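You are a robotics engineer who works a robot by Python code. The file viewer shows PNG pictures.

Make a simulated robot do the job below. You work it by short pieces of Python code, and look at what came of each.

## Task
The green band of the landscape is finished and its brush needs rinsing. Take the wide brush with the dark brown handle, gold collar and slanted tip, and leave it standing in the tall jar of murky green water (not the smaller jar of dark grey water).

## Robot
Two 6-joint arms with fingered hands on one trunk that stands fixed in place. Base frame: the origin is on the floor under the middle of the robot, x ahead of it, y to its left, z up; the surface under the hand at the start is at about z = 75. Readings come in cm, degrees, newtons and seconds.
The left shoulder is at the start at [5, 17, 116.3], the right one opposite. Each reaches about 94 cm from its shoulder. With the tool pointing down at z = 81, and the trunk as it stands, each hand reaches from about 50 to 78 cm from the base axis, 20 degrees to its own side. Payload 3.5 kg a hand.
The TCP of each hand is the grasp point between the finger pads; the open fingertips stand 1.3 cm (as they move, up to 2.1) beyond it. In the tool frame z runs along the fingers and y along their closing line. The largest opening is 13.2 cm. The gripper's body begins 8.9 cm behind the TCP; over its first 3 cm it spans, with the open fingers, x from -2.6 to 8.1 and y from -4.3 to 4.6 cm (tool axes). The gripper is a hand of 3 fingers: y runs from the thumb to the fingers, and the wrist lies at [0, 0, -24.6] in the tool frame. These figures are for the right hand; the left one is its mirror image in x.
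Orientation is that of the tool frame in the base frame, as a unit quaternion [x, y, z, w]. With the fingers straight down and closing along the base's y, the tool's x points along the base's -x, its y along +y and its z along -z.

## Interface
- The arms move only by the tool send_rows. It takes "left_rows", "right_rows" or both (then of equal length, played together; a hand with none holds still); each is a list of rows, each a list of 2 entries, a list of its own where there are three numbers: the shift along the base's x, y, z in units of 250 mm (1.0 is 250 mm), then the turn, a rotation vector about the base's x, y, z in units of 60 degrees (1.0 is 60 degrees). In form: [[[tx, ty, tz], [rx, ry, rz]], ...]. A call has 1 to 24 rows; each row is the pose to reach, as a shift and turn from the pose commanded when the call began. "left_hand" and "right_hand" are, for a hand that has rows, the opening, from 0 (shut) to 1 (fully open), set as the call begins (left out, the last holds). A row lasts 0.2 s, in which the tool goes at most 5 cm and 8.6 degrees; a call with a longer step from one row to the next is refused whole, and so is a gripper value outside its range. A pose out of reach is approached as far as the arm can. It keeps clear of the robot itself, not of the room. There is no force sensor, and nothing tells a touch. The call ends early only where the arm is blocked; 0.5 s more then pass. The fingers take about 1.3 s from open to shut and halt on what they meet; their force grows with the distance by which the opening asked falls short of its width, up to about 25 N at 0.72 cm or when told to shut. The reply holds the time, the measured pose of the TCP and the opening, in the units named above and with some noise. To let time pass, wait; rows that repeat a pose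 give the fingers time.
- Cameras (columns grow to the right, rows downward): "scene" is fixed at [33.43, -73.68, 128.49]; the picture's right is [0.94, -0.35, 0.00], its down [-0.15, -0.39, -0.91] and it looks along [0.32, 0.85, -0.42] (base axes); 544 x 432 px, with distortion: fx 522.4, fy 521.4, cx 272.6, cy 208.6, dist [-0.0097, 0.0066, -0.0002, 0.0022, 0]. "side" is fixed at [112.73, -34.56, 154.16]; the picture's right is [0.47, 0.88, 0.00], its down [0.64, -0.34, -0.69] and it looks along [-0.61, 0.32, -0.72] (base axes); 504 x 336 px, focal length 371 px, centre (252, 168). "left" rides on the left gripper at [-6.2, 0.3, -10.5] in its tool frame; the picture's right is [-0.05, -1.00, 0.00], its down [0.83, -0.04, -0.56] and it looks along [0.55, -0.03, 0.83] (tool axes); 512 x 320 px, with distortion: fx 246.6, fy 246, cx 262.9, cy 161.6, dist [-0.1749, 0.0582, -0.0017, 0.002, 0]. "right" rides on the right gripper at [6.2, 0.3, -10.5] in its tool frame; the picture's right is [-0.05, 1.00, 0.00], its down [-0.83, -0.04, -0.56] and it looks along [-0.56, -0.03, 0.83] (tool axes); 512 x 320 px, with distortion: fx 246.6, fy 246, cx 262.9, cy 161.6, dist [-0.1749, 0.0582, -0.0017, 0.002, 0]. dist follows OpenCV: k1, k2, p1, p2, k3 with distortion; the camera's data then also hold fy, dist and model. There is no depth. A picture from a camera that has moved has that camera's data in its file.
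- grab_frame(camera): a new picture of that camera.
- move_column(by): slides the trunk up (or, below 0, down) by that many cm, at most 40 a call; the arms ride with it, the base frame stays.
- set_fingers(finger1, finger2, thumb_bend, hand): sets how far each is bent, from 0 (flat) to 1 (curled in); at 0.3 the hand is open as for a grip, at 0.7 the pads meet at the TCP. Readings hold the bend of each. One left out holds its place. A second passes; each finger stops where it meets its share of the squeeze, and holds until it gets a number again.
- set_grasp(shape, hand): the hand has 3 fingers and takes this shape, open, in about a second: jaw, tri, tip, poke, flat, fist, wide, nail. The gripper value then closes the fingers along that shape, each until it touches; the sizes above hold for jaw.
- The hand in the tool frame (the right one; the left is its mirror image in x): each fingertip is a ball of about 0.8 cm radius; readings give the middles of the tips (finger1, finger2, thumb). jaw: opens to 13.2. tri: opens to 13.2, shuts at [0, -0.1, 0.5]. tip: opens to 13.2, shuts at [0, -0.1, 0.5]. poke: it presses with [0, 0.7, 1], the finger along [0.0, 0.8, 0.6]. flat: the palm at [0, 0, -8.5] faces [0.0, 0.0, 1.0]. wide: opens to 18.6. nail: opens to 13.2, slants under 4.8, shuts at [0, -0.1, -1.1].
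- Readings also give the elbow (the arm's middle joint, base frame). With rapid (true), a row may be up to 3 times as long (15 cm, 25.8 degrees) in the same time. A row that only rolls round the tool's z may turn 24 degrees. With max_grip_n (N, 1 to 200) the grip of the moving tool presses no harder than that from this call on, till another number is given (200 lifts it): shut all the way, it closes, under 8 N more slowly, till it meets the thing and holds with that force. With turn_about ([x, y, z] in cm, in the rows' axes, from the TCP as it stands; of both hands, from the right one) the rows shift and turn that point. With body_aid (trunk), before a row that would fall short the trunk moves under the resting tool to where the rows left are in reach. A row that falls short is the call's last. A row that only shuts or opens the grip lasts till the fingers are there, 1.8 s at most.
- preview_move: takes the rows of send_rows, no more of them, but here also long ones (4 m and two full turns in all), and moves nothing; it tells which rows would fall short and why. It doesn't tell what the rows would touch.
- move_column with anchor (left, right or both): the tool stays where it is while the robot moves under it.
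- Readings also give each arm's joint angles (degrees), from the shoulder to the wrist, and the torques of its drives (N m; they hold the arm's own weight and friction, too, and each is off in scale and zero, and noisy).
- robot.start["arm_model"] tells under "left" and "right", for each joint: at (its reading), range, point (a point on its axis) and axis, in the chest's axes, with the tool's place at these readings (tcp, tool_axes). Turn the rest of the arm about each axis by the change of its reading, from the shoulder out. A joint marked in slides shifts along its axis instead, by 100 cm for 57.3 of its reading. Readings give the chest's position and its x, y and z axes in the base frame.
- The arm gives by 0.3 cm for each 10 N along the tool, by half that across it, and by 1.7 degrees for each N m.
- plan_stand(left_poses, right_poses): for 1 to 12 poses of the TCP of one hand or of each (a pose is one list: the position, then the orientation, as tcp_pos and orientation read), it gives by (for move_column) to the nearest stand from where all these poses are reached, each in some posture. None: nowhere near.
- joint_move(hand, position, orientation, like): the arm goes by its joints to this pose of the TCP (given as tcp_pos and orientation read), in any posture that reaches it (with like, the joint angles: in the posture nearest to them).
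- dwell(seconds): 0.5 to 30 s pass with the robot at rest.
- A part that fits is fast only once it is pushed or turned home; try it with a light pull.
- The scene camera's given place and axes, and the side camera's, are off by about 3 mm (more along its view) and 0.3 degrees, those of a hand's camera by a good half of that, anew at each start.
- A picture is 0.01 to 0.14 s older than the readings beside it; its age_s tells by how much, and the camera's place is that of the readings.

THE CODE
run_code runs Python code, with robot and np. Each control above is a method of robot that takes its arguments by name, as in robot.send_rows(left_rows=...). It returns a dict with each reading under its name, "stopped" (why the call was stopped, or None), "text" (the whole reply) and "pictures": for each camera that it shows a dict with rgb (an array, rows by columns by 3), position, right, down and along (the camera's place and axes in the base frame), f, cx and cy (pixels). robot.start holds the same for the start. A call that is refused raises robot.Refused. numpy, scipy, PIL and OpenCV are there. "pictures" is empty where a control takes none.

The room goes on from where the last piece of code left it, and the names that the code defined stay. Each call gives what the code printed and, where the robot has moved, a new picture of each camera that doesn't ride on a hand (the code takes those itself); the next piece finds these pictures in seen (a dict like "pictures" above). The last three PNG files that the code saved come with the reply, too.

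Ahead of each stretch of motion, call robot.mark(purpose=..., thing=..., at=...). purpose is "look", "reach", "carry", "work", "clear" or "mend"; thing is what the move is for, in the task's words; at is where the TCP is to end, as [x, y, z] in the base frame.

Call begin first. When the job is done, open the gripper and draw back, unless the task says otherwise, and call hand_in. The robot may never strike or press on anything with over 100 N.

Request:
begin()

```text
The code runs in /workdir/runs/start0.
time_s: 0.0
left_tcp_pos: [54.31, 19.17, 114.7]
left_orientation: [0.0, 1.0, 0.0, 0.0]
left_finger_gap: 13.2
left_shape: jaw
left_bend: [0.3, 0.3, 0.3]
left_fingertips: [[-1.21, 7.4, 0.6], [1.18, 7.39, 0.59], [-0.02, -7.52, 0.41]]
left_joint angles: [2.5, 115.3, 0.0, 7.1, 0.0, -115.2, 87.4]
left_joint torques: [2.1, 12.74, -1.0, 10.58, -0.12, 0.09, 0.26]
left_elbow: [45.04, 18.79, 135.39]
right_tcp_pos: [55.15, -33.68, 113.5]
right_orientation: [-0.001, 1.0, 0.0, 0.0]
right_finger_gap: 13.17
right_shape: jaw
right_bend: [0.3, 0.3, 0.3]
right_fingertips: [[1.22, 7.34, 0.45], [-1.15, 7.43, 0.56], [0.01, -7.49, 0.43]]
right_joint angles: [18.4, 112.7, 0.0, 8.7, 0.0, -112.7, -108.4]
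right_joint torques: [0.27, 16.23, -0.05, 7.29, -0.06, 0.0, 0.11]
right_elbow: [46.22, -30.9, 134.1]
trunk travel left (down, up): [-64.8, 6.2]
chest position: [0.17, 0.0, 116.05]
chest axes: [[1.0, -0.0002, -0.0009], [0.0002, 1.0, 0.0002], [0.0009, -0.0002, 1.0]]
at 0 s; pictures: scene, side
```

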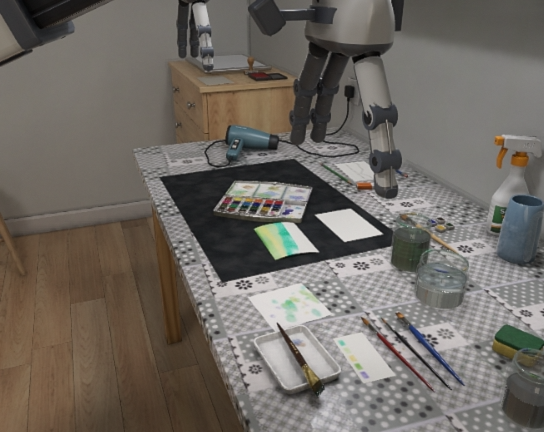

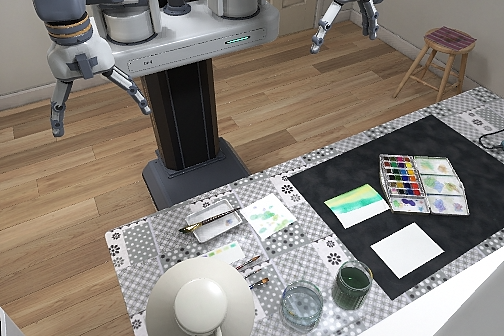

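```python
from PIL import Image
import cv2, json
print(robot.start.keys())
P = robot.start['pictures']
for k,v in P.items():
    print(k, {a:(b if a!='rgb' else b.shape) for a,b in v.items()})
def save(p,name,box=None,s=3):
    im=Image.fromarray(p['rgb'])
    if box: im=im.crop(box)
    im=im.resize((im.width*s,im.height*s),Image.LANCZOS); im.save(name)
save(P['scene'],'scene_z.png',(220,170,544,432),4)
save(P['side'],'side_z.png',(130,170,430,336),4)
r=robot.grab_frame(camera='right')
print(r.keys())
R0=r['pictures']['right']
print({a:(b if a!='rgb' else b.shape) for a,b in R0.items()})
save(R0,'right0.png',None,2)
print(robot.start['arm_model'])
```

```text
dict_keys(['stopped', 'text', 'time_s', 'left_tcp_pos', 'left_orientation', 'left_finger_gap', 'left_shape', 'left_bend', 'left_fingertips', 'left_joint angles', 'left_joint torques', 'left_elbow', 'right_tcp_pos', 'right_orientation', 'right_finger_gap', 'right_shape', 'right_bend', 'right_fingertips', 'right_joint angles', 'right_joint torques', 'right_elbow', 'trunk travel left (down, up)', 'chest position', 'chest axes', 'pictures', 'arm_model'])
scene {'position': array([ 33.43, -73.68, 128.49]), 'right': array([ 0.9362, -0.3514,  0.    ]), 'down': array([-0.1469, -0.3913, -0.9085]), 'along': array([ 0.3192,  0.8505, -0.418 ]), 'f': 522.4, 'cx': 272.6, 'cy': 208.6, 'fy': 521.4, 'dist': array([-0.0097,  0.0066, -0.0002,  0.0022,  0.    ]), 'model': 'radial', 'age_s': 0.052, 'rgb': (432, 544, 3)}
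right {'position': array([ 48.99, -33.44, 124.1 ]), 'right': array([5.320e-02, 9.986e-01, 9.000e-04]), 'down': array([ 0.8312, -0.0448,  0.5542]), 'along': array([ 0.5535, -0.0288, -0.8323]), 'f': 246.6, 'cx': 262.9, 'cy': 161.6, 'fy': 246.0, 'dist': array([-0.1749,  0.0582, -0.0017,  0.002 ,  0.    ]), 'model': 'radial', 'age_s': 0.032, 'rgb': (320, 512, 3)}
left {'position': array([ 60.36,  19.55, 125.37]), 'right': array([ 0.0515, -0.9987, -0.0012]), 'down': array([-0.8319, -0.0436,  0.5533]), 'along': array([-0.5525, -0.0275, -0.8331]), 'f': 246.6, 'cx': 262.9, 'cy': 161.6, 'fy': 246.0, 'dist': array([-0.1749,  0.0582, -0.0017,  0.002 ,  0.    ]), 'model': 'radial', 'age_s': 0.026, 'rgb': (320, 512, 3)}
side {'position': array([112.73, -34.56, 154.16]), 'right': array([0.4688, 0.8833, 0.    ]), 'down': array([ 0.6377, -0.3384, -0.692 ]), 'along': array([-0.6112,  0.3244, -0.7219]), 'f': 371.4, 'cx': 252.0, 'cy': 168.0, 'age_s': 0.111, 'rgb': (336, 504, 3)}
dict_keys(['stopped', 'text', 'taken', 'pictures'])
{'position': array([ 48.99, -33.44, 124.1 ]), 'right': array([5.320e-02, 9.986e-01, 9.000e-04]), 'down': array([ 0.8312, -0.0448,  0.5542]), 'along': array([ 0.5535, -0.0288, -0.8323]), 'f': 246.6, 'cx': 262.9, 'cy': 161.6, 'fy': 246.0, 'dist': array([-0.1749,  0.0582, -0.0017,  0.002 ,  0.    ]), 'model': 'radial', 'age_s': 0.032, 'rgb': (320, 512, 3)}
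{'left': {'at': [2.54, 115.32, 0.0, 7.1, 0.0, -115.17, 87.44], 'range': [[-107.0, 107.0], [38.0, 138.0], [0.0, 0.0], [0.0, 16.0], [-164.0, 164.0], [-115.0, 115.0], [-172.0, 172.0]], 'point': [[4.91, 17.02, -12.92], [4.89, 17.02, 0.08], [31.97, 18.23, 12.93], [44.96, 18.81, 19.09], [44.96, 18.81, 19.09], [53.99, 19.21, 23.38], [54.01, 19.21, 16.88]], 'axis': [[-0.0009, 0.0002, 1.0], [0.0444, -0.999, 0.0002], [0.0, 0.0, 0.0], [0.9027, 0.0402, 0.4285], [-0.9027, -0.0402, -0.4285], [0.0444, -0.999, 0.0002], [-0.0035, 0.0, 1.0]], 'slides': [False, False, False, True, False, False, False], 'tcp': [54.07, 19.21, -1.26], 'tool_axes': [[-1.0, 0.0002, -0.0035], [0.0002, 1.0, 0.0], [0.0035, 0.0, -1.0]]}, 'right': {'at': [18.43, 112.65, 0.0, 8.66, 0.0, -112.65, -108.42], 'range': [[-107.0, 107.0], [38.0, 138.0], [0.0, 0.0], [0.0, 16.0], [-164.0, 164.0], [-115.0, 115.0], [-172.0, 172.0]], 'point': [[4.91, -16.98, -12.92], [4.89, -16.98, 0.08], [31.15, -25.73, 11.66], [46.13, -30.72, 18.27], [46.13, -30.72, 18.27], [54.88, -33.64, 22.13], [54.88, -33.64, 15.63]], 'axis': [[0.0009, -0.0002, -1.0], [-0.3162, -0.9487, -0.0001], [0.0, 0.0, 0.0], [0.8752, -0.2917, 0.386], [0.8752, -0.2917, 0.386], [-0.3162, -0.9487, -0.0001], [0.0009, -0.0002, -1.0]], 'slides': [False, False, False, True, False, False, False], 'tcp': [54.9, -33.65, -2.51], 'tool_axes': [[-1.0, 0.0002, -0.0009], [0.0002, 1.0, -0.0002], [0.0009, -0.0002, -1.0]]}}
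at 0 s; pictures: scene_z.png, side_z.png, right0.png
```

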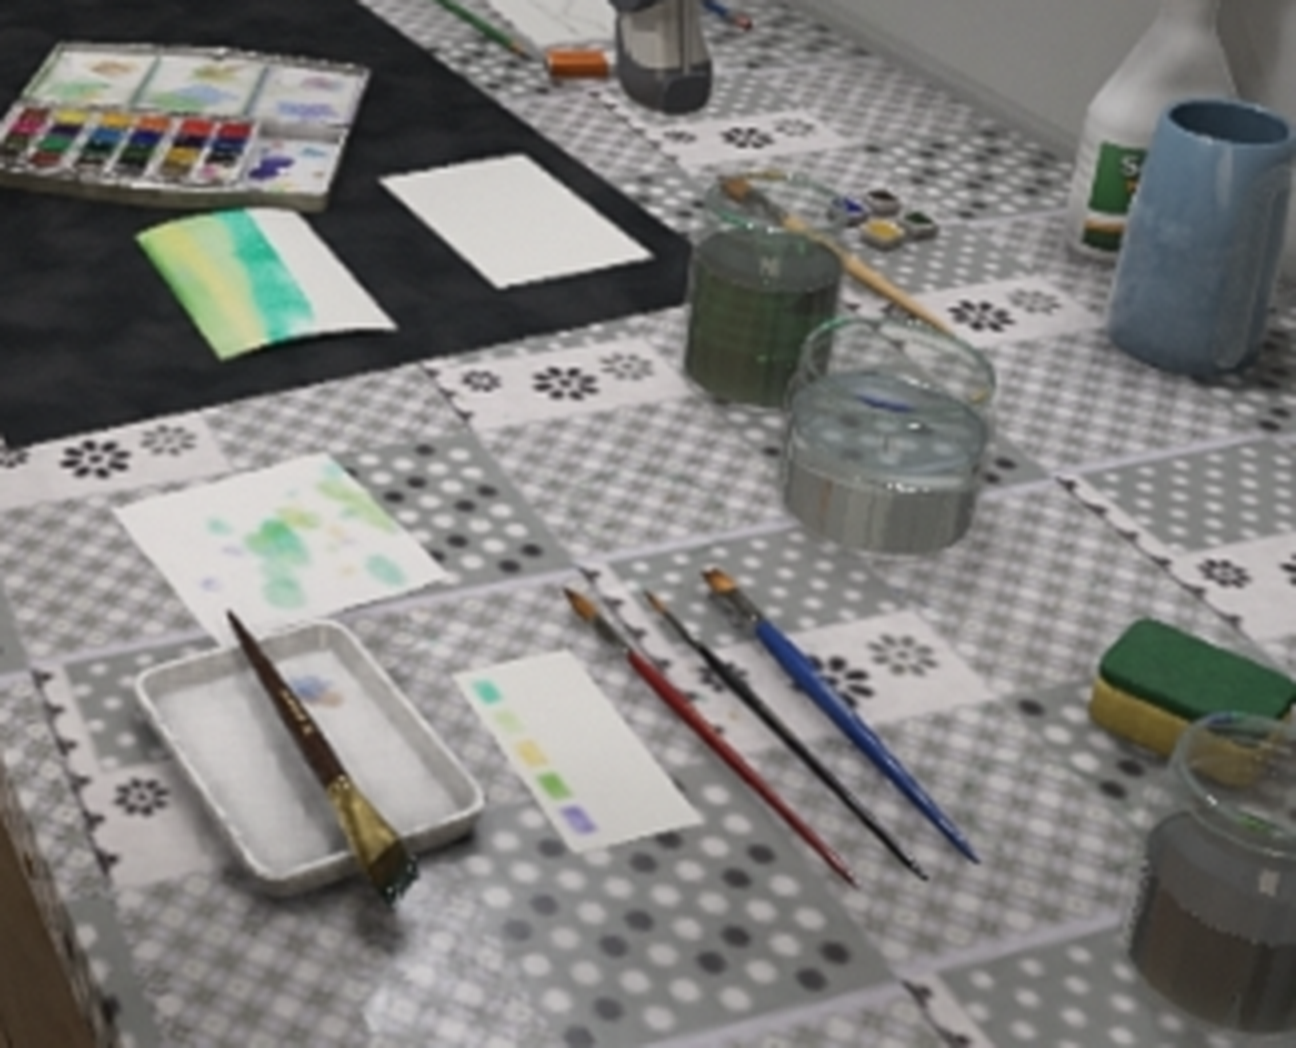

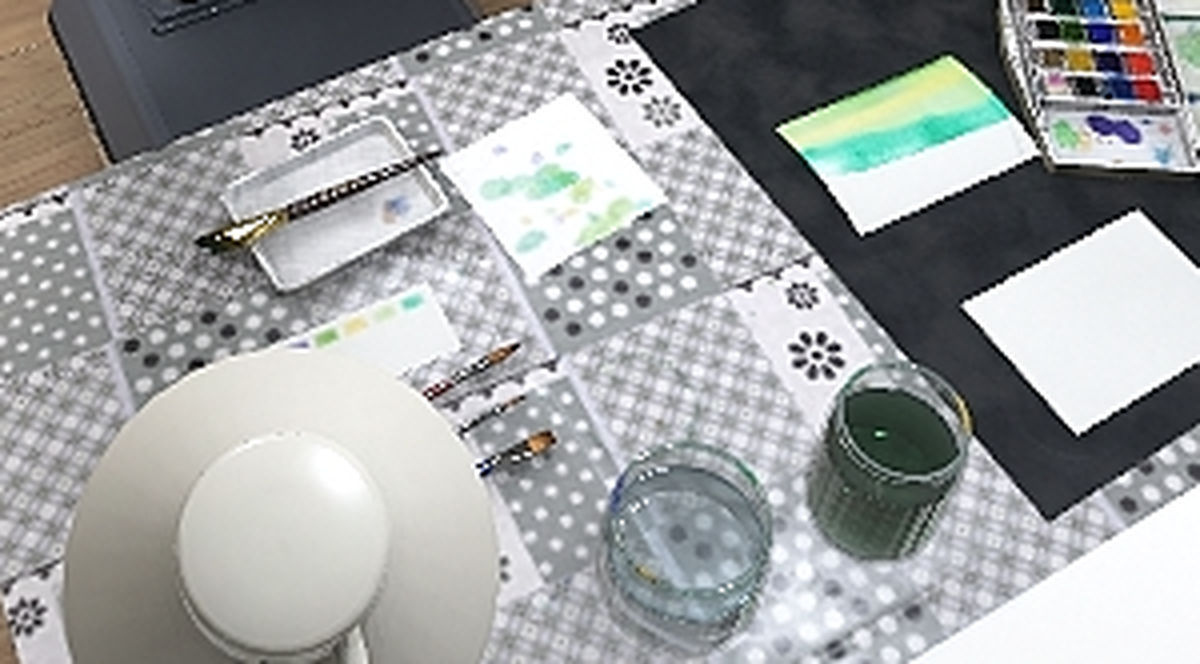

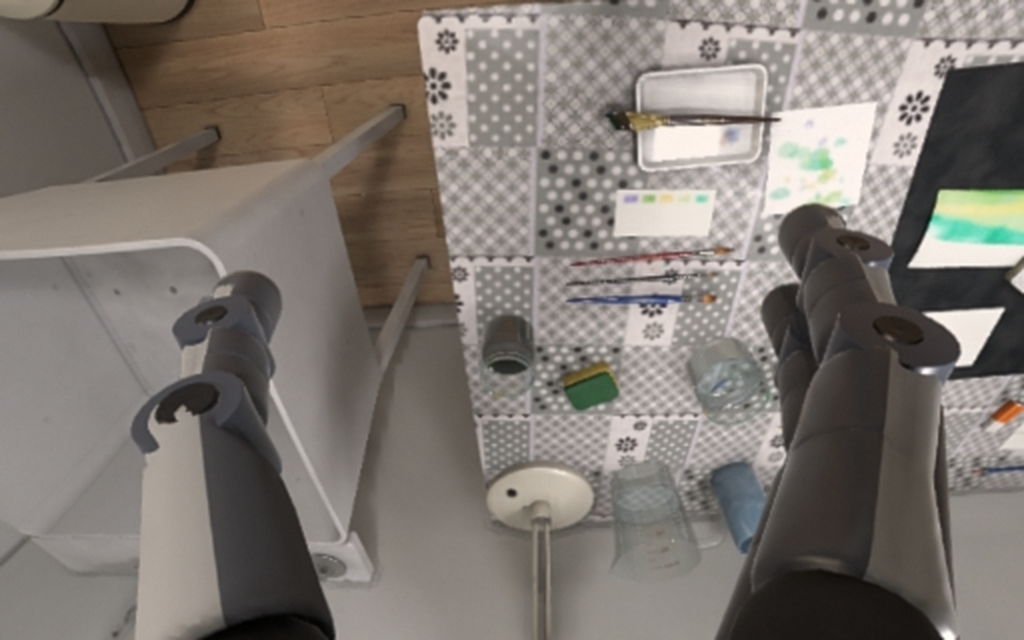

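```python
def ray(p,u,v):
    K=np.array([[p['f'],0,p['cx']],[0,p.get('fy',p['f']),p['cy']],[0,0,1]])
    d=np.array(p.get('dist',np.zeros(5)),float)
    x=cv2.undistortPointsIter(np.array([[[u,v]]],float),K,d,None,None,(3,100,1e-9))[0,0]
    r=p['right']*x[0]+p['down']*x[1]+p['along']
    return np.array(p['position'],float),r/np.linalg.norm(r)
def proj(p,X):
    X=np.atleast_2d(np.array(X,float))-p['position']
    c=np.stack([X@p['right'],X@p['down'],X@p['along']],1)
    K=np.array([[p['f'],0,p['cx']],[0,p.get('fy',p['f']),p['cy']],[0,0,1]])
    d=np.array(p.get('dist',np.zeros(5)),float)
    return cv2.projectPoints(c,np.zeros(3),np.zeros(3),K,d)[0][:,0]
def onz(p,u,v,z):
    o,r=ray(p,u,v); return o+r*(z-o[2])/r[2]
def tri(*obs):
    A=np.zeros((3,3));b=np.zeros(3);rs=[]
    for p,u,v in obs:
        o,r=ray(p,u,v);M=np.eye(3)-np.outer(r,r);A+=M;b+=M@o;rs.append((o,M))
    X=np.linalg.solve(A,b)
    return X.round(2),[round(float(np.linalg.norm(M@(X-o))),2) for o,M in rs]
from PIL import ImageDraw
def zoom(p,name,box,s=8,pts=None,step=10):
    im=Image.fromarray(p['rgb']).crop(box)
    im=im.resize((im.width*s,im.height*s),Image.BICUBIC)
    d=ImageDraw.Draw(im)
    for u in range((box[0]//step+1)*step,box[2],step):
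        x=(u-box[0]+.5)*s; d.line([x,0,x,8],fill='red'); d.text((x+2,8),str(u),fill='red')
    for v in range((box[1]//step+1)*step,box[3],step):
        y=(v-box[1]+.5)*s; d.line([0,y,8,y],fill='red'); d.text((10,y-5),str(v),fill='red')
    if pts is not None:
        for u,v in proj(p,pts):
            x=(u-box[0]+.5)*s;y=(v-box[1]+.5)*s
            d.ellipse([x-2,y-2,x+2,y+2],fill='magenta')
    im.save(name)
S=P['scene'];D=P['side']
zoom(S,'a.png',(245,310,355,410),10)
zoom(D,'b.png',(170,190,255,250),12)
zoom(R0,'c.png',(295,25,400,95),10)
```

```text
at 0 s; pictures: a.png, b.png, c.png
```

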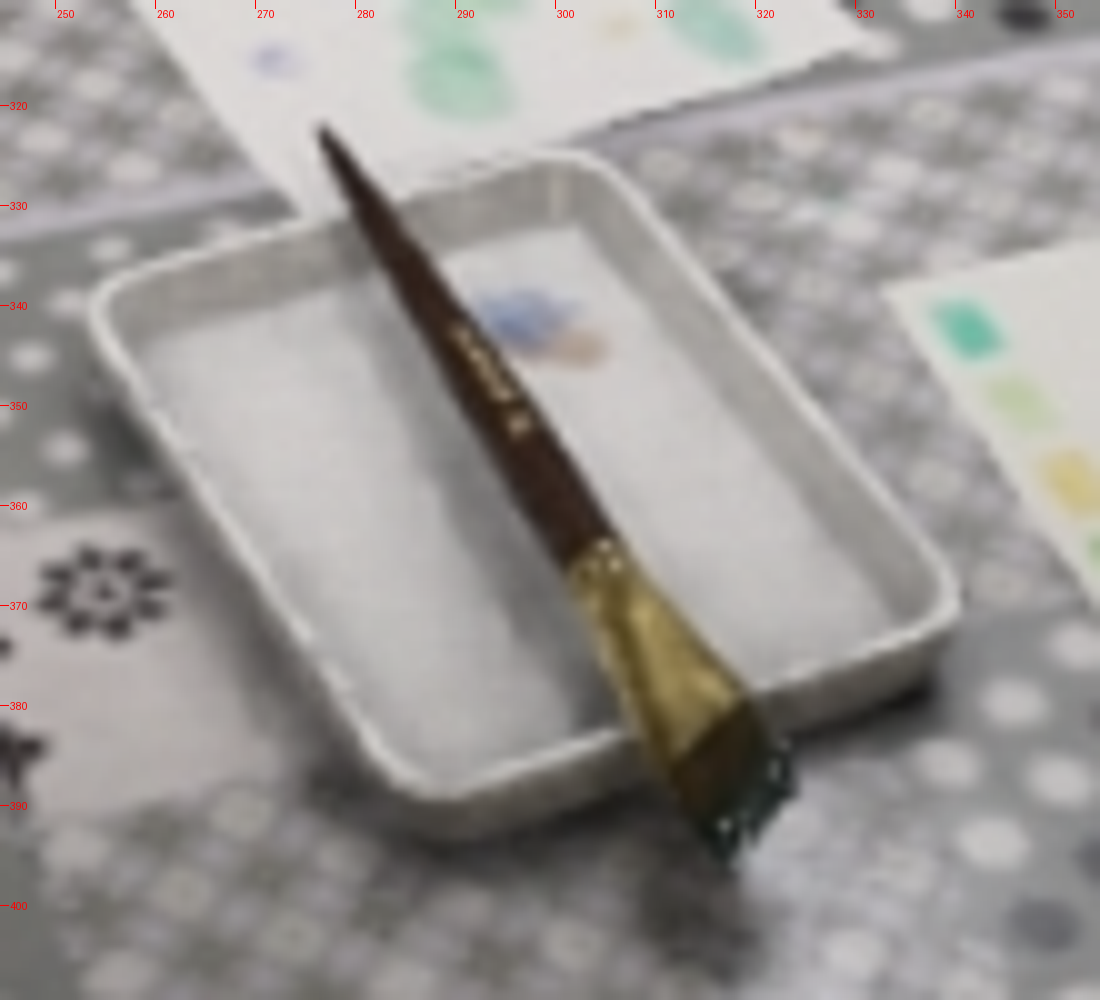

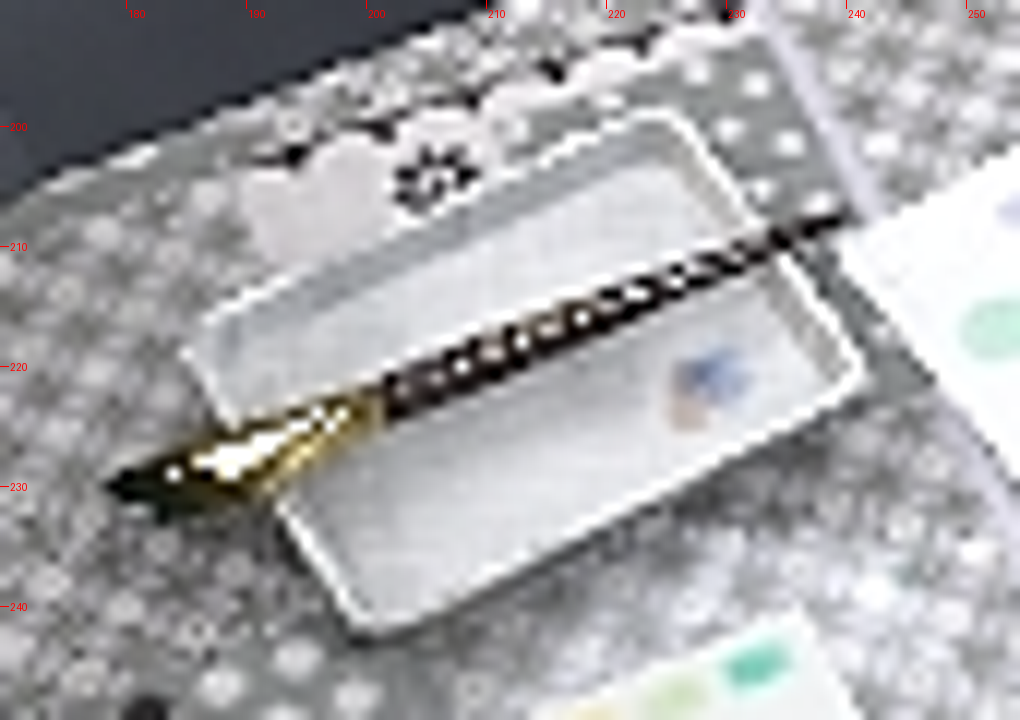

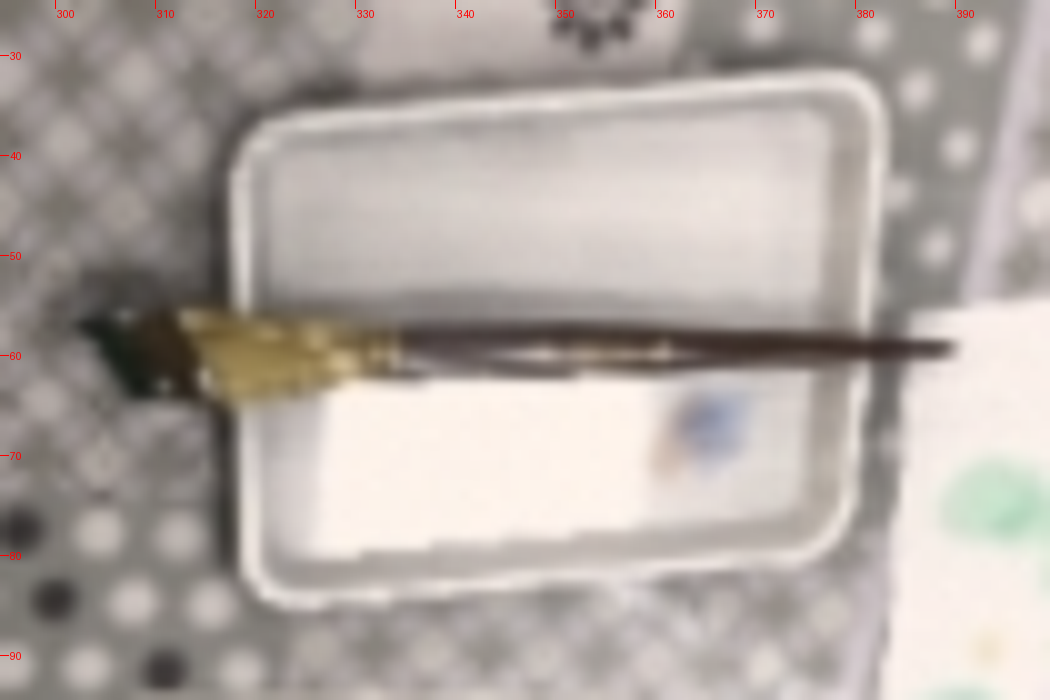

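```python
print('end',tri((S,276.5,322),(D,240,207.6),(R0,390,59.3)))
print('collar',tri((S,303.7,365.3),(D,201.3,223.4),(R0,334.3,59.8)))
print('tip',tri((S,317,395.5),(D,178,230),(R0,302.5,56.5)))
print('flower',tri((S,254.8,368.7),(D,205.5,204.3),(R0,354.5,24)))
print('spot blue',tri((S,296.5,341.3),(D,228.8,220.8),(R0,365.3,66.8)))
print('corner1',tri((S,254.3,340),(D,225,199),(R0,381,33.5)))
print('corner2',tri((S,303,325.5),(D,241,220.5),(R0,378,78.5)))
print('corner3',tri((S,339.7,370),(D,199.5,242),(R0,321,84)))
print('corner4',tri((S,285.5,388.5),(D,185.5,218),(R0,319.8,38)))
zoom(S,'a.png',(380,200,480,315),9)
zoom(D,'b.png',(270,250,385,336),9)
L0=robot.grab_frame(camera='left')['pictures']['left']
save(L0,'c.png',None,2)
```

```text
end (array([58.3 , -9.33, 76.52]), [0.05, 0.11, 0.15])
collar (array([ 58.28, -20.33,  76.66]), [0.07, 0.17, 0.21])
tip (array([ 57.51, -26.32,  76.75]), [0.04, 0.26, 0.24])
flower (array([ 52.02, -16.64,  75.05]), [0.11, 0.22, 0.15])
spot blue (array([ 60.  , -13.55,  75.36]), [0.02, 0.23, 0.23])
corner1 (array([ 53.63, -11.63,  76.06]), [0.09, 0.31, 0.22])
corner2 (array([ 62.1 , -11.04,  76.23]), [0.17, 0.3, 0.16])
corner3 (array([ 62.93, -22.65,  76.33]), [0.12, 0.05, 0.15])
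corner4 (array([ 54.37, -23.14,  76.08]), [0.1, 0.14, 0.21])
at 0 s; pictures: a.png, b.png, c.png
```

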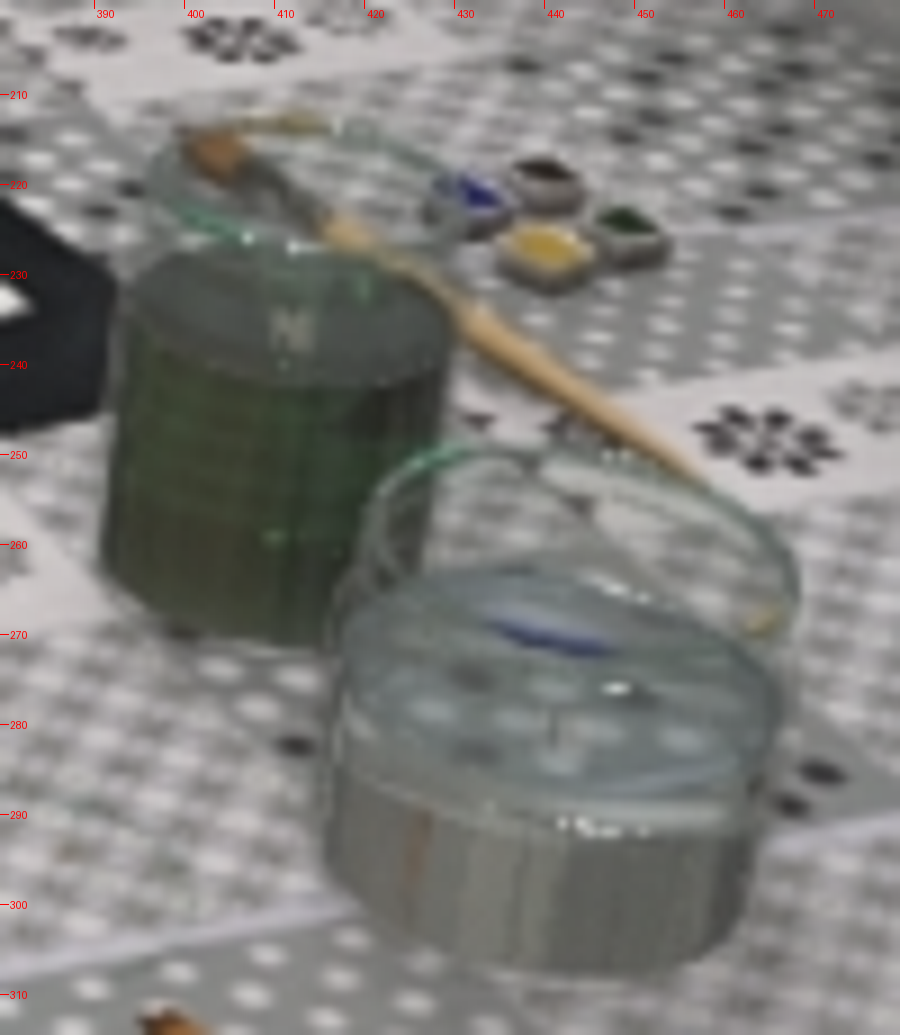

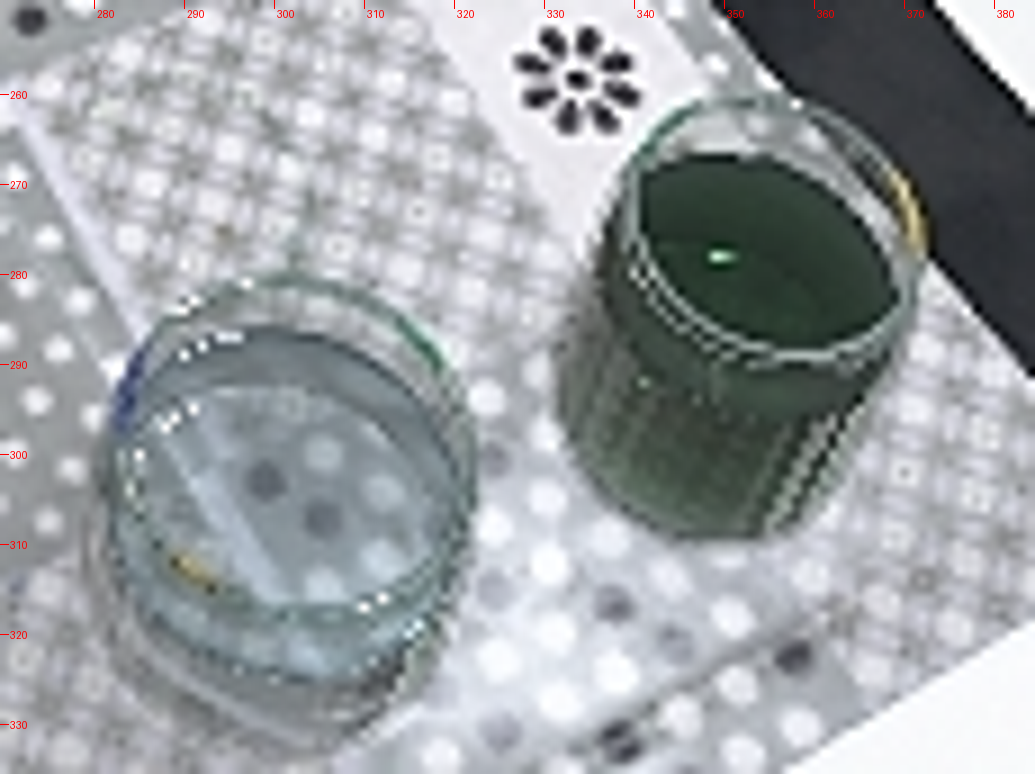

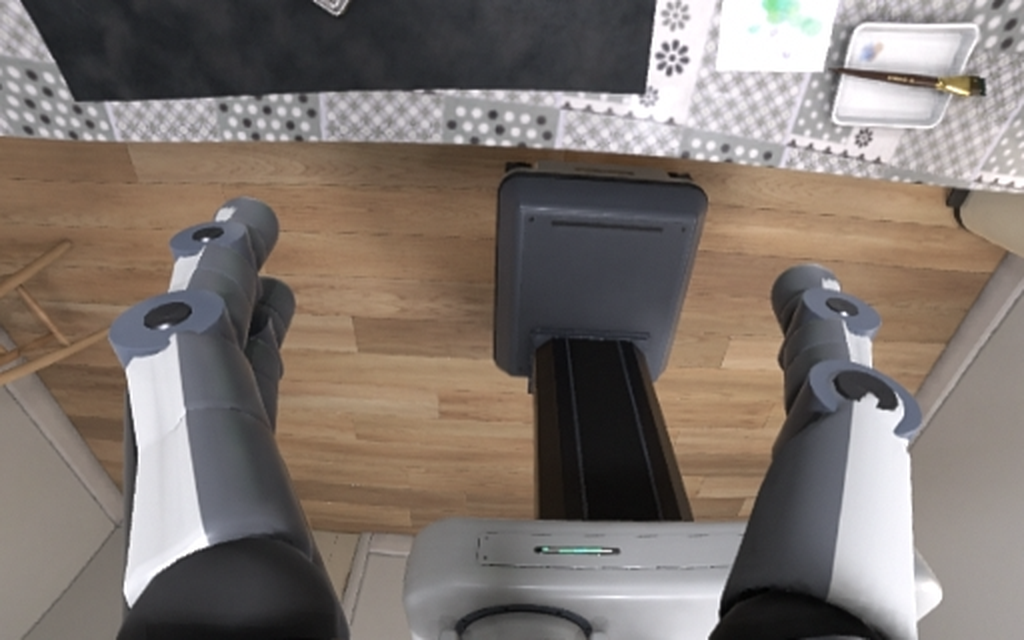

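```python
from scipy.optimize import least_squares
def circ(c,r,n=360):
    t=np.linspace(0,2*np.pi,n,endpoint=False)
    return np.array(c)+r*np.stack([np.cos(t),np.sin(t),0*t],1)
def fitc(obs,x0):
    def res(q):
        out=[]
        for p,pts in obs:
            uv=proj(p,circ(q[:3],q[3],1440))
            for a in pts: out.append(np.min(np.linalg.norm(uv-np.array(a),axis=1)))
        return out
    s=least_squares(res,x0,diff_step=1e-4); return s.x.round(2),np.round(s.fun,1)
print(tri((S,414,220),(D,355.5,275)))
g,f=fitc([(S,[(397,218),(400,223),(406.7,225.7),(412,226.7),(412,213),(405,213.4),(420,214.7),(427,218.5)]),
 (D,[(339.5,273),(341.5,266),(347,261.5),(354,260.5),(362,262.7),(369,269.5),(371.5,277),(369.5,284),(364,288.3),(357,289),(348,286),(342,280)])],[84,2,85,3.3])
print(g,f)
w,f=fitc([(S,[(393.5,233),(397,238),(405,241.5),(415,242.7),(425,241),(429.5,236.5),(403,227.5),(420,228)]),
 (D,[(349,266.7),(342,268.5),(357,268),(364,273),(369,281)])],[84,2,82,3.3])
print('water',w,f)
c2,f=fitc([(S,[(421,256),(428,250.5),(437,249.7),(447,250),(460,255),(467.5,263),(464,269),(440,270.5)]),
 (D,[(283,294),(290,283.5),(301,280.5),(312,283.5),(318,289),(321,301),(311,316.5),(300,317),(290,312.5),(284,303)])],[84,-8,83,4])
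print('clear',c2,f)
pts=np.vstack([circ(g[:3],g[3],40),circ([g[0],g[1],75],3.7,40)])
zoom(S,'a.png',(380,200,480,315),9,pts)
zoom(D,'b.png',(270,250,385,336),9,pts)
# lamp
for z in (110,115,120,125,130):
    print(z,onz(D,200,310,z).round(1),onz(D,200,257,z).round(1),onz(D,146,315,z).round(1),onz(D,255,305,z).round(1))
print('lamp base',onz(R0,270,248,76))
save(R0,'c.png',(200,150,400,320),5)
```

```text
(array([90.37,  1.09, 84.69]), [0.03, 0.03])
[90.24  1.19 84.66 -3.15] [0.8 0.2 0.2 0.3 0.1 0.2 0.2 0.8 0.3 0.1 0.2 0.2 0.5 0.2 0.2 0.1 0.1 0.1
 0.1 0.1]
water [90.25  1.2  81.55  3.44] [0.4 0.  0.2 0.  0.2 0.  0.9 0.4 0.1 0.2 0.3 0.  0.2]
clear [ 88.71 -10.52  82.54   3.85] [0.6 0.4 0.7 0.1 0.  0.8 0.6 0.  0.  0.2 0.2 0.7 0.7 0.4 0.1 0.6 0.3 0.5]
110 [ 93.3 -31.4 110. ] [ 86.7 -28.6 110. ] [ 90.9 -37.3 110. ] [ 95.9 -25.2 110. ]
115 [ 95.5 -31.7 115. ] [ 89.6 -29.3 115. ] [ 93.4 -37.  115. ] [ 97.8 -26.3 115. ]
120 [ 97.7 -32.1 120. ] [ 92.6 -30.  120. ] [ 95.8 -36.7 120. ] [ 99.7 -27.3 120. ]
125 [ 99.9 -32.5 125. ] [ 95.5 -30.6 125. ] [ 98.3 -36.4 125. ] [101.6 -28.4 125. ]
130 [102.1 -32.8 130. ] [ 98.5 -31.3 130. ] [100.8 -36.1 130. ] [103.5 -29.4 130. ]
lamp base [113.89038928 -34.63726878  76.        ]
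at 0 s; pictures: a.png, b.png, c.png
```

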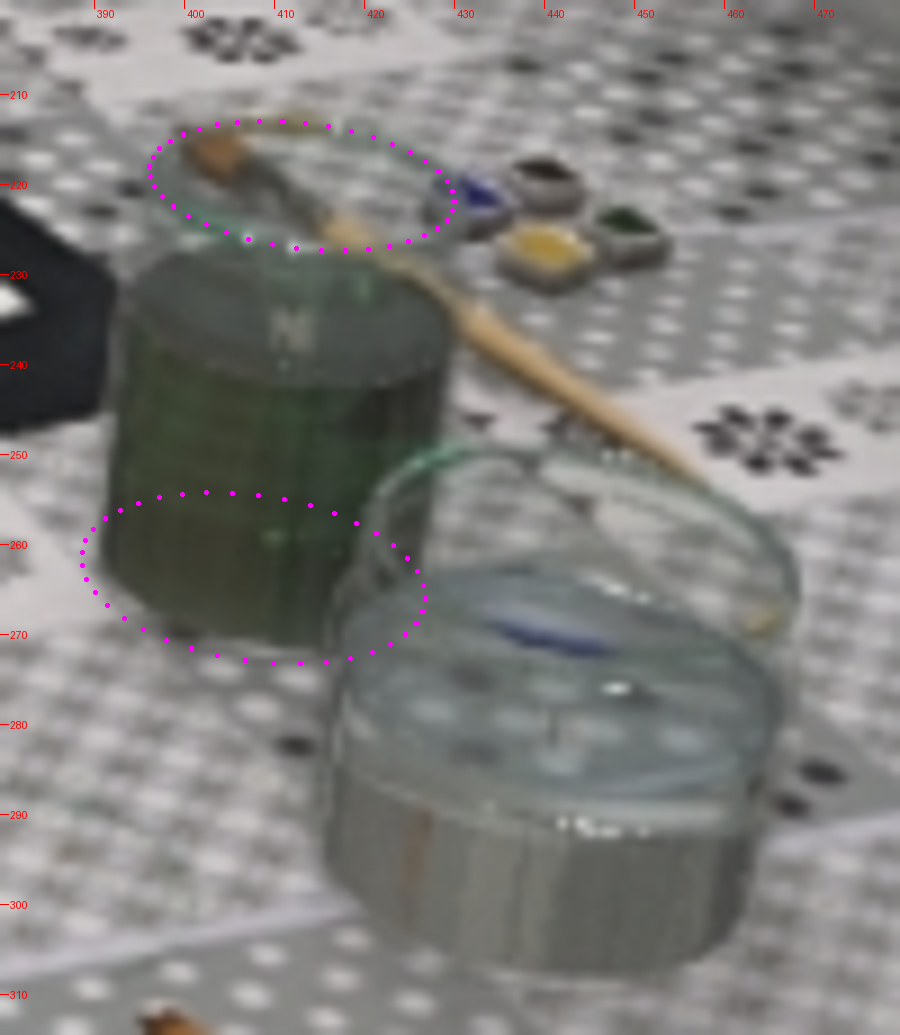

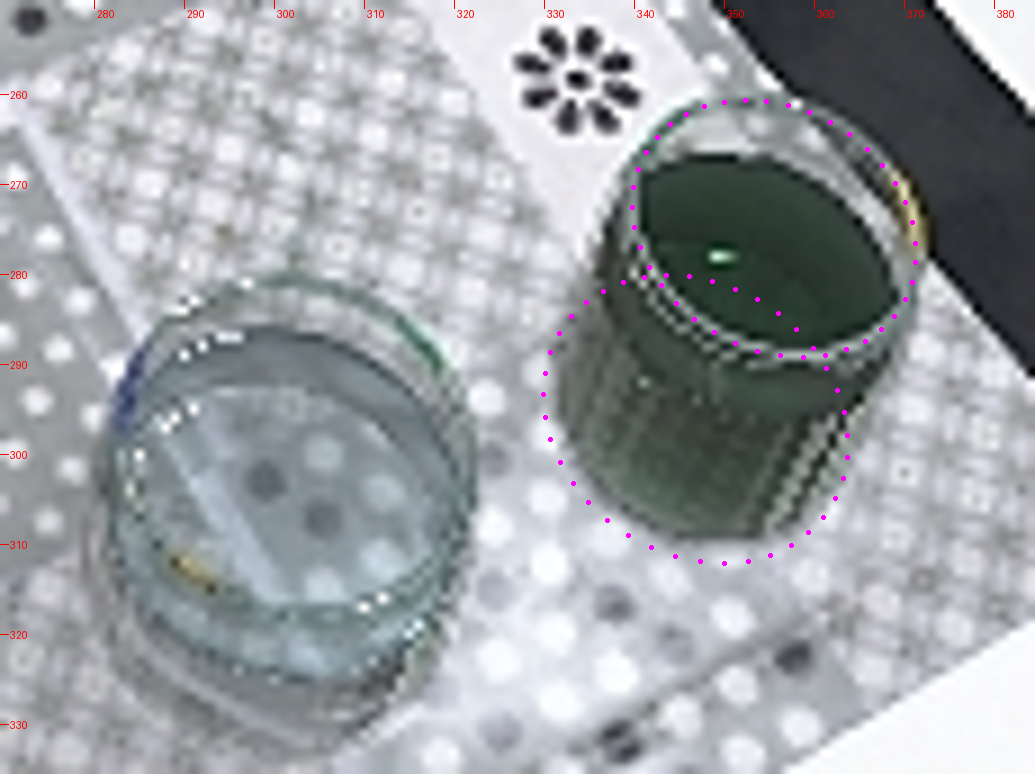

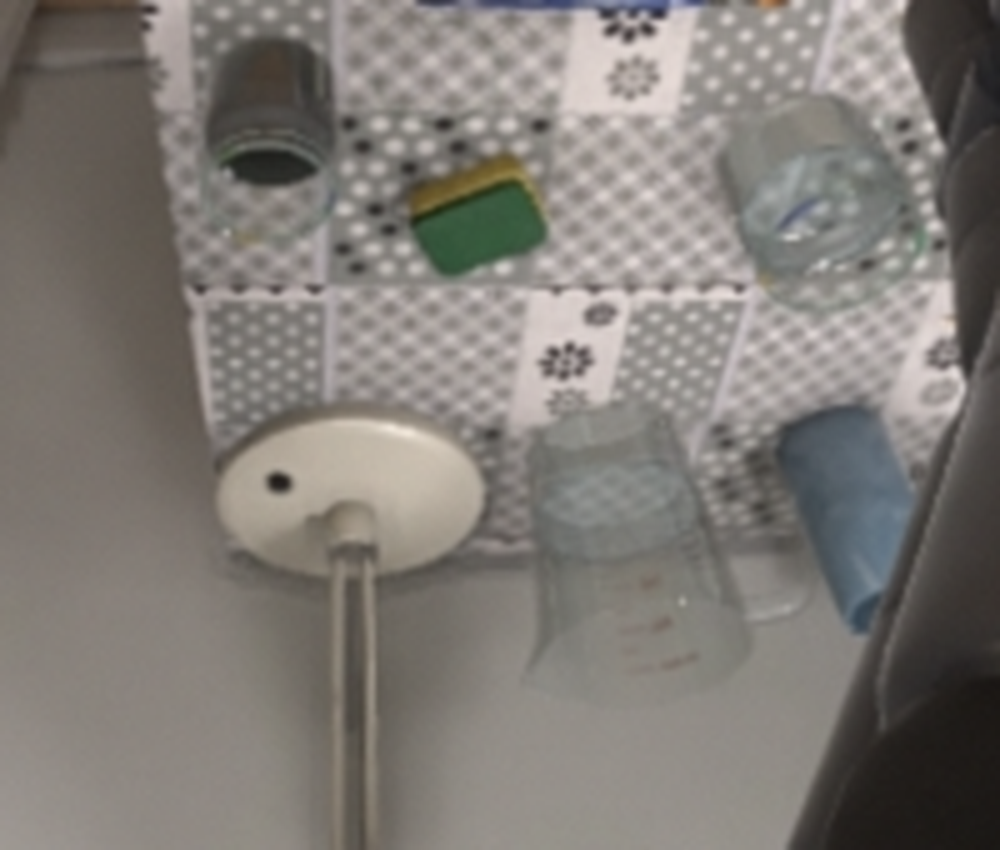

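```python
from scipy.spatial.transform import Rotation as Rot, Slerp
def Rm(x,z):
    x=np.array(x,float);z=np.array(z,float);z/=np.linalg.norm(z);x-=z*(x@z);x/=np.linalg.norm(x)
    return Rot.from_matrix(np.stack([x,np.cross(z,x),z],1))
cmd=[np.array(robot.start['right_tcp_pos'],float),Rot.from_quat([0,1,0,0])]
def rows_of(poses):
    return [[((np.array(p)-cmd[0])/25).tolist(),((R*cmd[1].inv()).as_rotvec(degrees=True)/60).tolist()] for p,R in poses]
Rg=Rm([0,1,0],[0,0,-1])
def Rj(phi,yaw=12):
    a=np.radians(phi);b=np.radians(yaw)
    return Rm([0,0,1],[np.cos(a)*np.cos(b),np.cos(a)*np.sin(b),-np.sin(a)])
path=[([58.3,-14,88],Rg),([58.3,-14,77],Rg),([58.3,-14,88],Rg),([72,-7,100],Slerp([0,1],Rot.concatenate([Rg,Rj(10)]))(.5)),([90.3,1.2,100],Rj(10)),([91.5,1.5,90],Rj(15)),([92.5,1.7,87.5],Rj(20))]
r=robot.preview_move(right_rows=rows_of(path)); print(r['text'])
print(robot.plan_stand(right_poses=[list(map(float,p))+R.as_quat().tolist() for p,R in path])['text'])
print(proj(S,[[93,-31,110],[97,-32,120],[100,-32,125]]))
```

```text
every row is in reach
right fingertips at the last pose, as now bent (base frame): [[94.8, -5.3, 88.6], [94.0, -5.5, 86.3], [91.2, 9.1, 87.5]]
by: None
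[[610.92716167 136.99197851]
 [668.66463931  50.82282621]
 [701.92032751   2.99278332]]
at 0 s; pictures: scene, side
```

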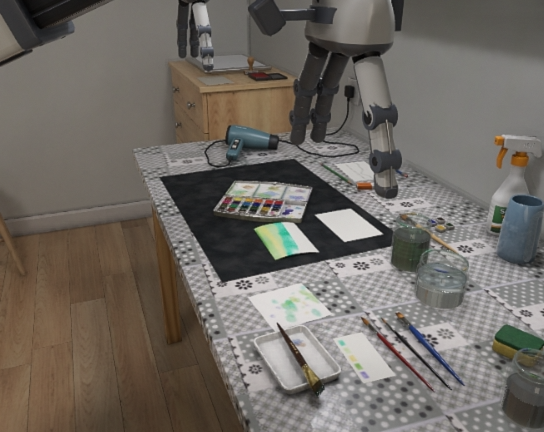

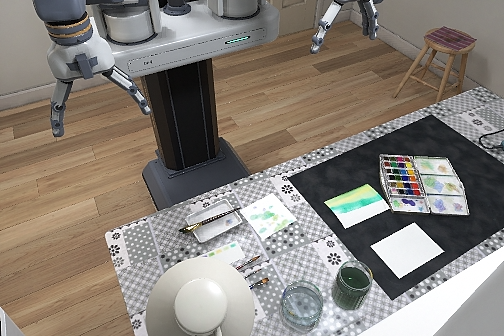

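```python
for p,R in path:
    print(p,robot.plan_stand(right_poses=[list(map(float,p))+R.as_quat().tolist()])['text'])
def wrist(p,R): return np.array(p)+R.apply([0,0,-24.6])
for p,R in path:
    w=wrist(p,R); d=w-np.array([5.06,-16.98,116.13]); print(w.round(1),np.linalg.norm(d).round(1), np.degrees(np.arccos(-d[2]/np.linalg.norm(d))).round(1))
for dx in (1,2,4):
    r=robot.preview_move(right_rows=rows_of(path+[([92.5+dx,1.7,87.5],Rj(20))])); print(dx,r['text'])
```

```text
[58.3, -14, 88] by: 0.0
[58.3, -14, 77] by: 0.0
[58.3, -14, 88] by: 0.0
[72, -7, 100] by: 0.0
[90.3, 1.2, 100] by: -10.0
[91.5, 1.5, 90] by: -20.0
[92.5, 1.7, 87.5] by: None
[ 58.3 -14.  112.6] 53.4 86.2
[ 58.3 -14.  101.6] 55.3 74.8
[ 58.3 -14.  112.6] 53.4 86.2
[ 58.3 -16.3 118.2] 53.3 92.3
[ 66.6  -3.8 104.3] 64.0 79.3
[68.3 -3.4 96.4] 67.6 73.0
[69.9 -3.1 95.9] 69.3 73.0
1 right hand would fall short: row 8 (row 8: joint 3 at its end (1 is at the shoulder); short by 0.5 cm and 0.0 degrees; the last pose is in reach with the trunk moved by -5.0 cm; with body_aid the robot looks for a place from which the rows are in reach)
right fingertips at the last pose, as now bent (base frame): [[95.8, -5.3, 88.6], [95.0, -5.5, 86.3], [92.2, 9.1, 87.5]]
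2 right hand would fall short: row 8 (row 8: joint 3 at its end (1 is at the shoulder); short by 1.5 cm and 0.0 degrees; the last pose is in reach with the trunk moved by -10.0 cm; with body_aid the robot looks for a place from which the rows are in reach)
right fingertips at the last pose, as now bent (base frame): [[96.8, -5.3, 88.6], [96.0, -5.5, 86.3], [93.2, 9.1, 87.5]]
4 right hand would fall short: row 8 (row 8: joint 3 at its end (1 is at the shoulder); short by 3.5 cm and 0.0 degrees; no clear posture reaches the last pose from here; with body_aid the robot looks for a place from which the rows are in reach)
right fingertips at the last pose, as now bent (base frame): [[98.8, -5.3, 88.6], [98.0, -5.5, 86.3], [95.2, 9.1, 87.5]]
at 0 s; pictures: scene, side
```

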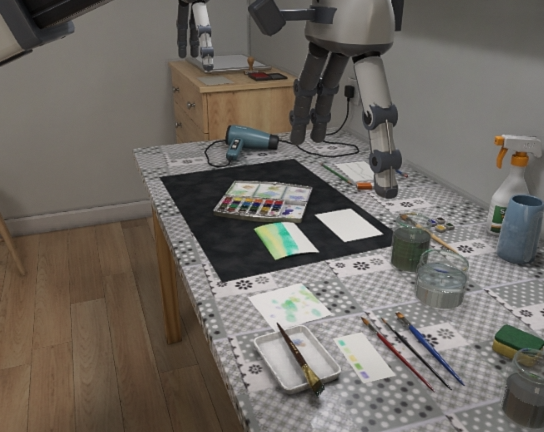

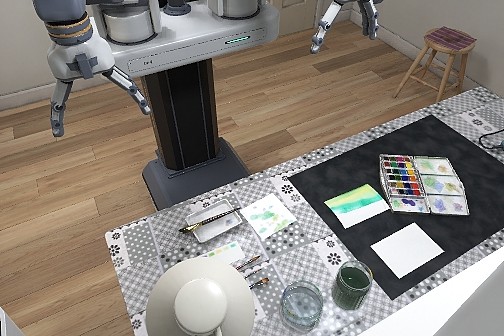

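```python
def ease(n,a=0.25):
    t=(np.arange(n)+.5)/n
    v=np.minimum(1,np.minimum(t/a,(1-t)/a)); s=np.cumsum(v); return s/s[-1]
def bez(ctrl,s):
    c=[np.array(x,float) for x in ctrl]
    while len(c)>1: c=[(1-s)*a+s*b for a,b in zip(c[:-1],c[1:])]
    return c[0]
def steps(poses):
    q=[tuple(cmd)]+list(poses)
    return (round(max(np.linalg.norm(np.array(b[0])-a[0]) for a,b in zip(q[:-1],q[1:])),2),
            round(max(np.degrees((b[1]*a[1].inv()).magnitude()) for a,b in zip(q[:-1],q[1:])),2))
def go(poses,**k):
    r=robot.send_rows(right_rows=rows_of(poses),**k)
    cmd[0]=np.array(poses[-1][0],float);cmd[1]=poses[-1][1]
    print('stopped',r['stopped'])
    for key in r:
        if key.startswith('right') or key in('time_s','chest position'): print(key,r[key])
    return r
tgt=np.array([58.3,-14.0,83.0])
sl=Slerp([0,1],Rot.concatenate([cmd[1],Rg]))
poses=[(bez([cmd[0],[57.5,-19,105],[58.3,-14,95],tgt],s),sl(min(1,s))) for s in ease(15)]
print(steps(poses))
robot.mark(purpose='reach',thing='wide brush with the dark brown handle',at=[58.3,-14.0,77.1])
r=go(poses,right_hand=0.25)
R1=robot.grab_frame(camera='right')['pictures']['right']
save(R1,'a.png',None,2)
```

```text
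(np.float64(3.74), np.float64(7.99))
stopped None
time_s 4.0
right_tcp_pos [58.17, -14.04, 83.15]
right_orientation [0.706, 0.708, -0.001, -0.001]
right_finger_gap 3.29
right_shape jaw
right_bend [0.6, 0.6, 0.6]
right_fingertips [[1.22, 2.47, 0.53], [-1.24, 2.44, 0.51], [0.01, -2.62, 0.4]]
right_joint angles [-3.2, 81.1, 0.0, 6.8, 0.0, -81.1, 3.1]
right_joint torques [-0.13, 16.69, -0.33, -3.52, -0.11, 0.01, 0.06]
right_elbow [48.29, -14.64, 109.47]
right joints allow a turn about the tool's z of [170.0, -170.0]
chest position [0.17, 0.03, 116.05]
at 4 s; pictures: scene, side, a.png
```

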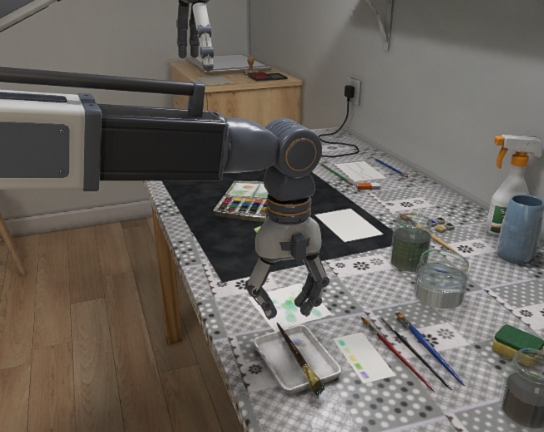

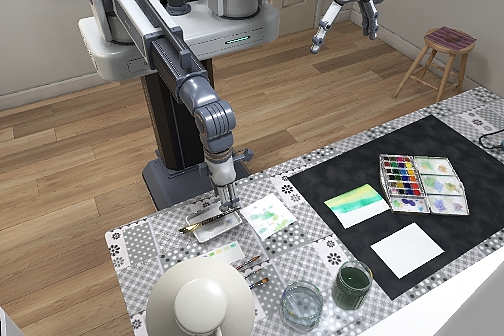

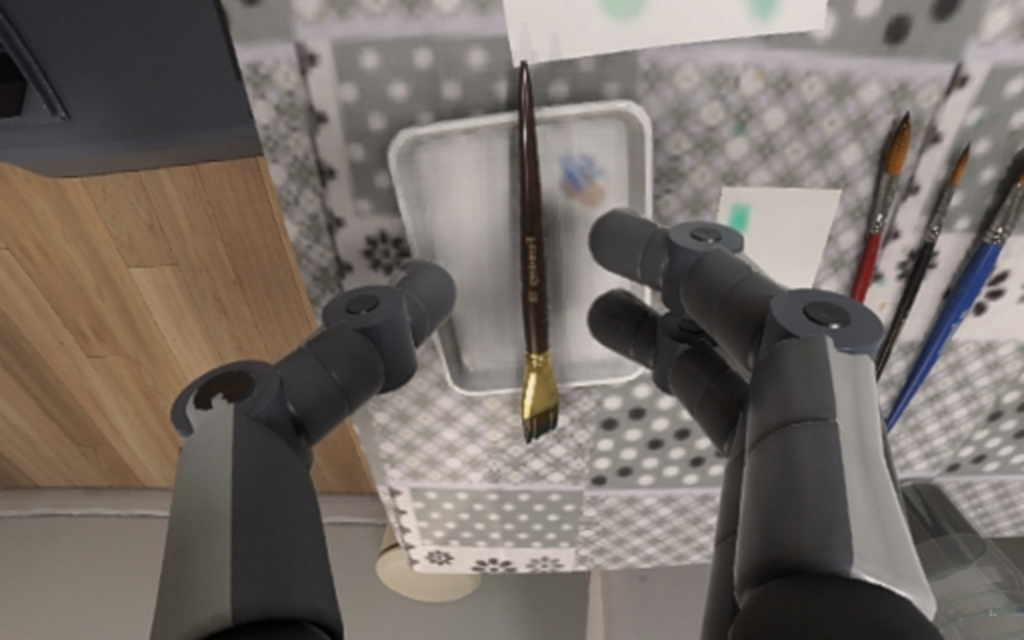

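```python
zoom(R1,'a.png',(190,20,340,230),5,[[58.3,-9.33,76.52],[58.28,-20.33,76.66],[57.51,-26.32,76.75],[58.3,-14,76.58]])
print(R1['position'],R1['along'])
print('end',tri((S,276.5,322),(D,240,207.6),(R0,390,59.3),(R1,262,30.3)), tri((R0,390,59.3),(R1,262,30.3)), tri((S,276.5,322),(R1,262,30.3)))
print('collar',tri((S,303.7,365.3),(D,201.3,223.4),(R0,334.3,59.8),(R1,268.7,177)),tri((R0,334.3,59.8),(R1,268.7,177)),tri((S,303.7,365.3),(R1,268.7,177)))
print('tip',tri((S,317,395.5),(D,178,230),(R0,302.5,56.5),(R1,263.3,221.3)))
g_=R1['rgb'].astype(float).mean(2)
for v in (70,80,90,100,110,120,130,150,170):
    row=g_[v,252:282]; bg=np.median(np.r_[row[:4],row[-3:]]); th=(bg+row.min())/2
    i=np.where(row<th)[0]; l=i[0]-(th-row[i[0]])/(row[i[0]-1]-row[i[0]]); rr=i[-1]+(th-row[i[-1]])/(row[i[-1]+1]-row[i[-1]])
    a=onz(R1,252+l,v,76.58);b=onz(R1,252+rr,v,76.58)
    print(v,((a+b)/2).round(2),round(np.linalg.norm(a-b),2))
print('rim',onz(R1,275,54,76.2),'floor edge',onz(R1,275,62,75.3))
zoom(seen['scene'],'b.png',(235,270,355,410),7)
```

```text
[58.53 -7.8  93.65] [-0.0296 -0.5549 -0.8314]
end (array([58.31, -9.25, 76.45]), [0.04, 0.1, 0.18, 0.11]) (array([58.4 , -9.21, 76.  ]), [0.05, 0.05]) (array([58.34, -9.15, 76.4 ]), [0.02, 0.02])
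collar (array([ 58.3 , -20.44,  76.84]), [0.15, 0.26, 0.14, 0.16]) (array([ 58.32, -20.59,  76.88]), [0.02, 0.02]) (array([ 58.23, -20.54,  76.89]), [0.12, 0.12])
tip (array([ 57.54, -26.31,  76.73]), [0.05, 0.26, 0.25, 0.07])
70 [ 58.19 -11.7   76.58] 0.88
80 [ 58.19 -12.39  76.58] 0.95
90 [ 58.28 -13.12  76.58] 0.79
100 [ 58.3  -13.86  76.58] 0.87
110 [ 58.34 -14.64  76.58] 0.88
120 [ 58.41 -15.45  76.58] 1.09
130 [ 58.36 -16.28  76.58] 1.07
150 [ 58.33 -18.08  76.58] 1.09
170 [ 58.31 -20.08  76.58] 0.97
rim [ 59.15965294 -10.74337423  76.2       ] floor edge [ 59.1763539  -11.46165071  75.3       ]
at 4 s; pictures: a.png, b.png
```

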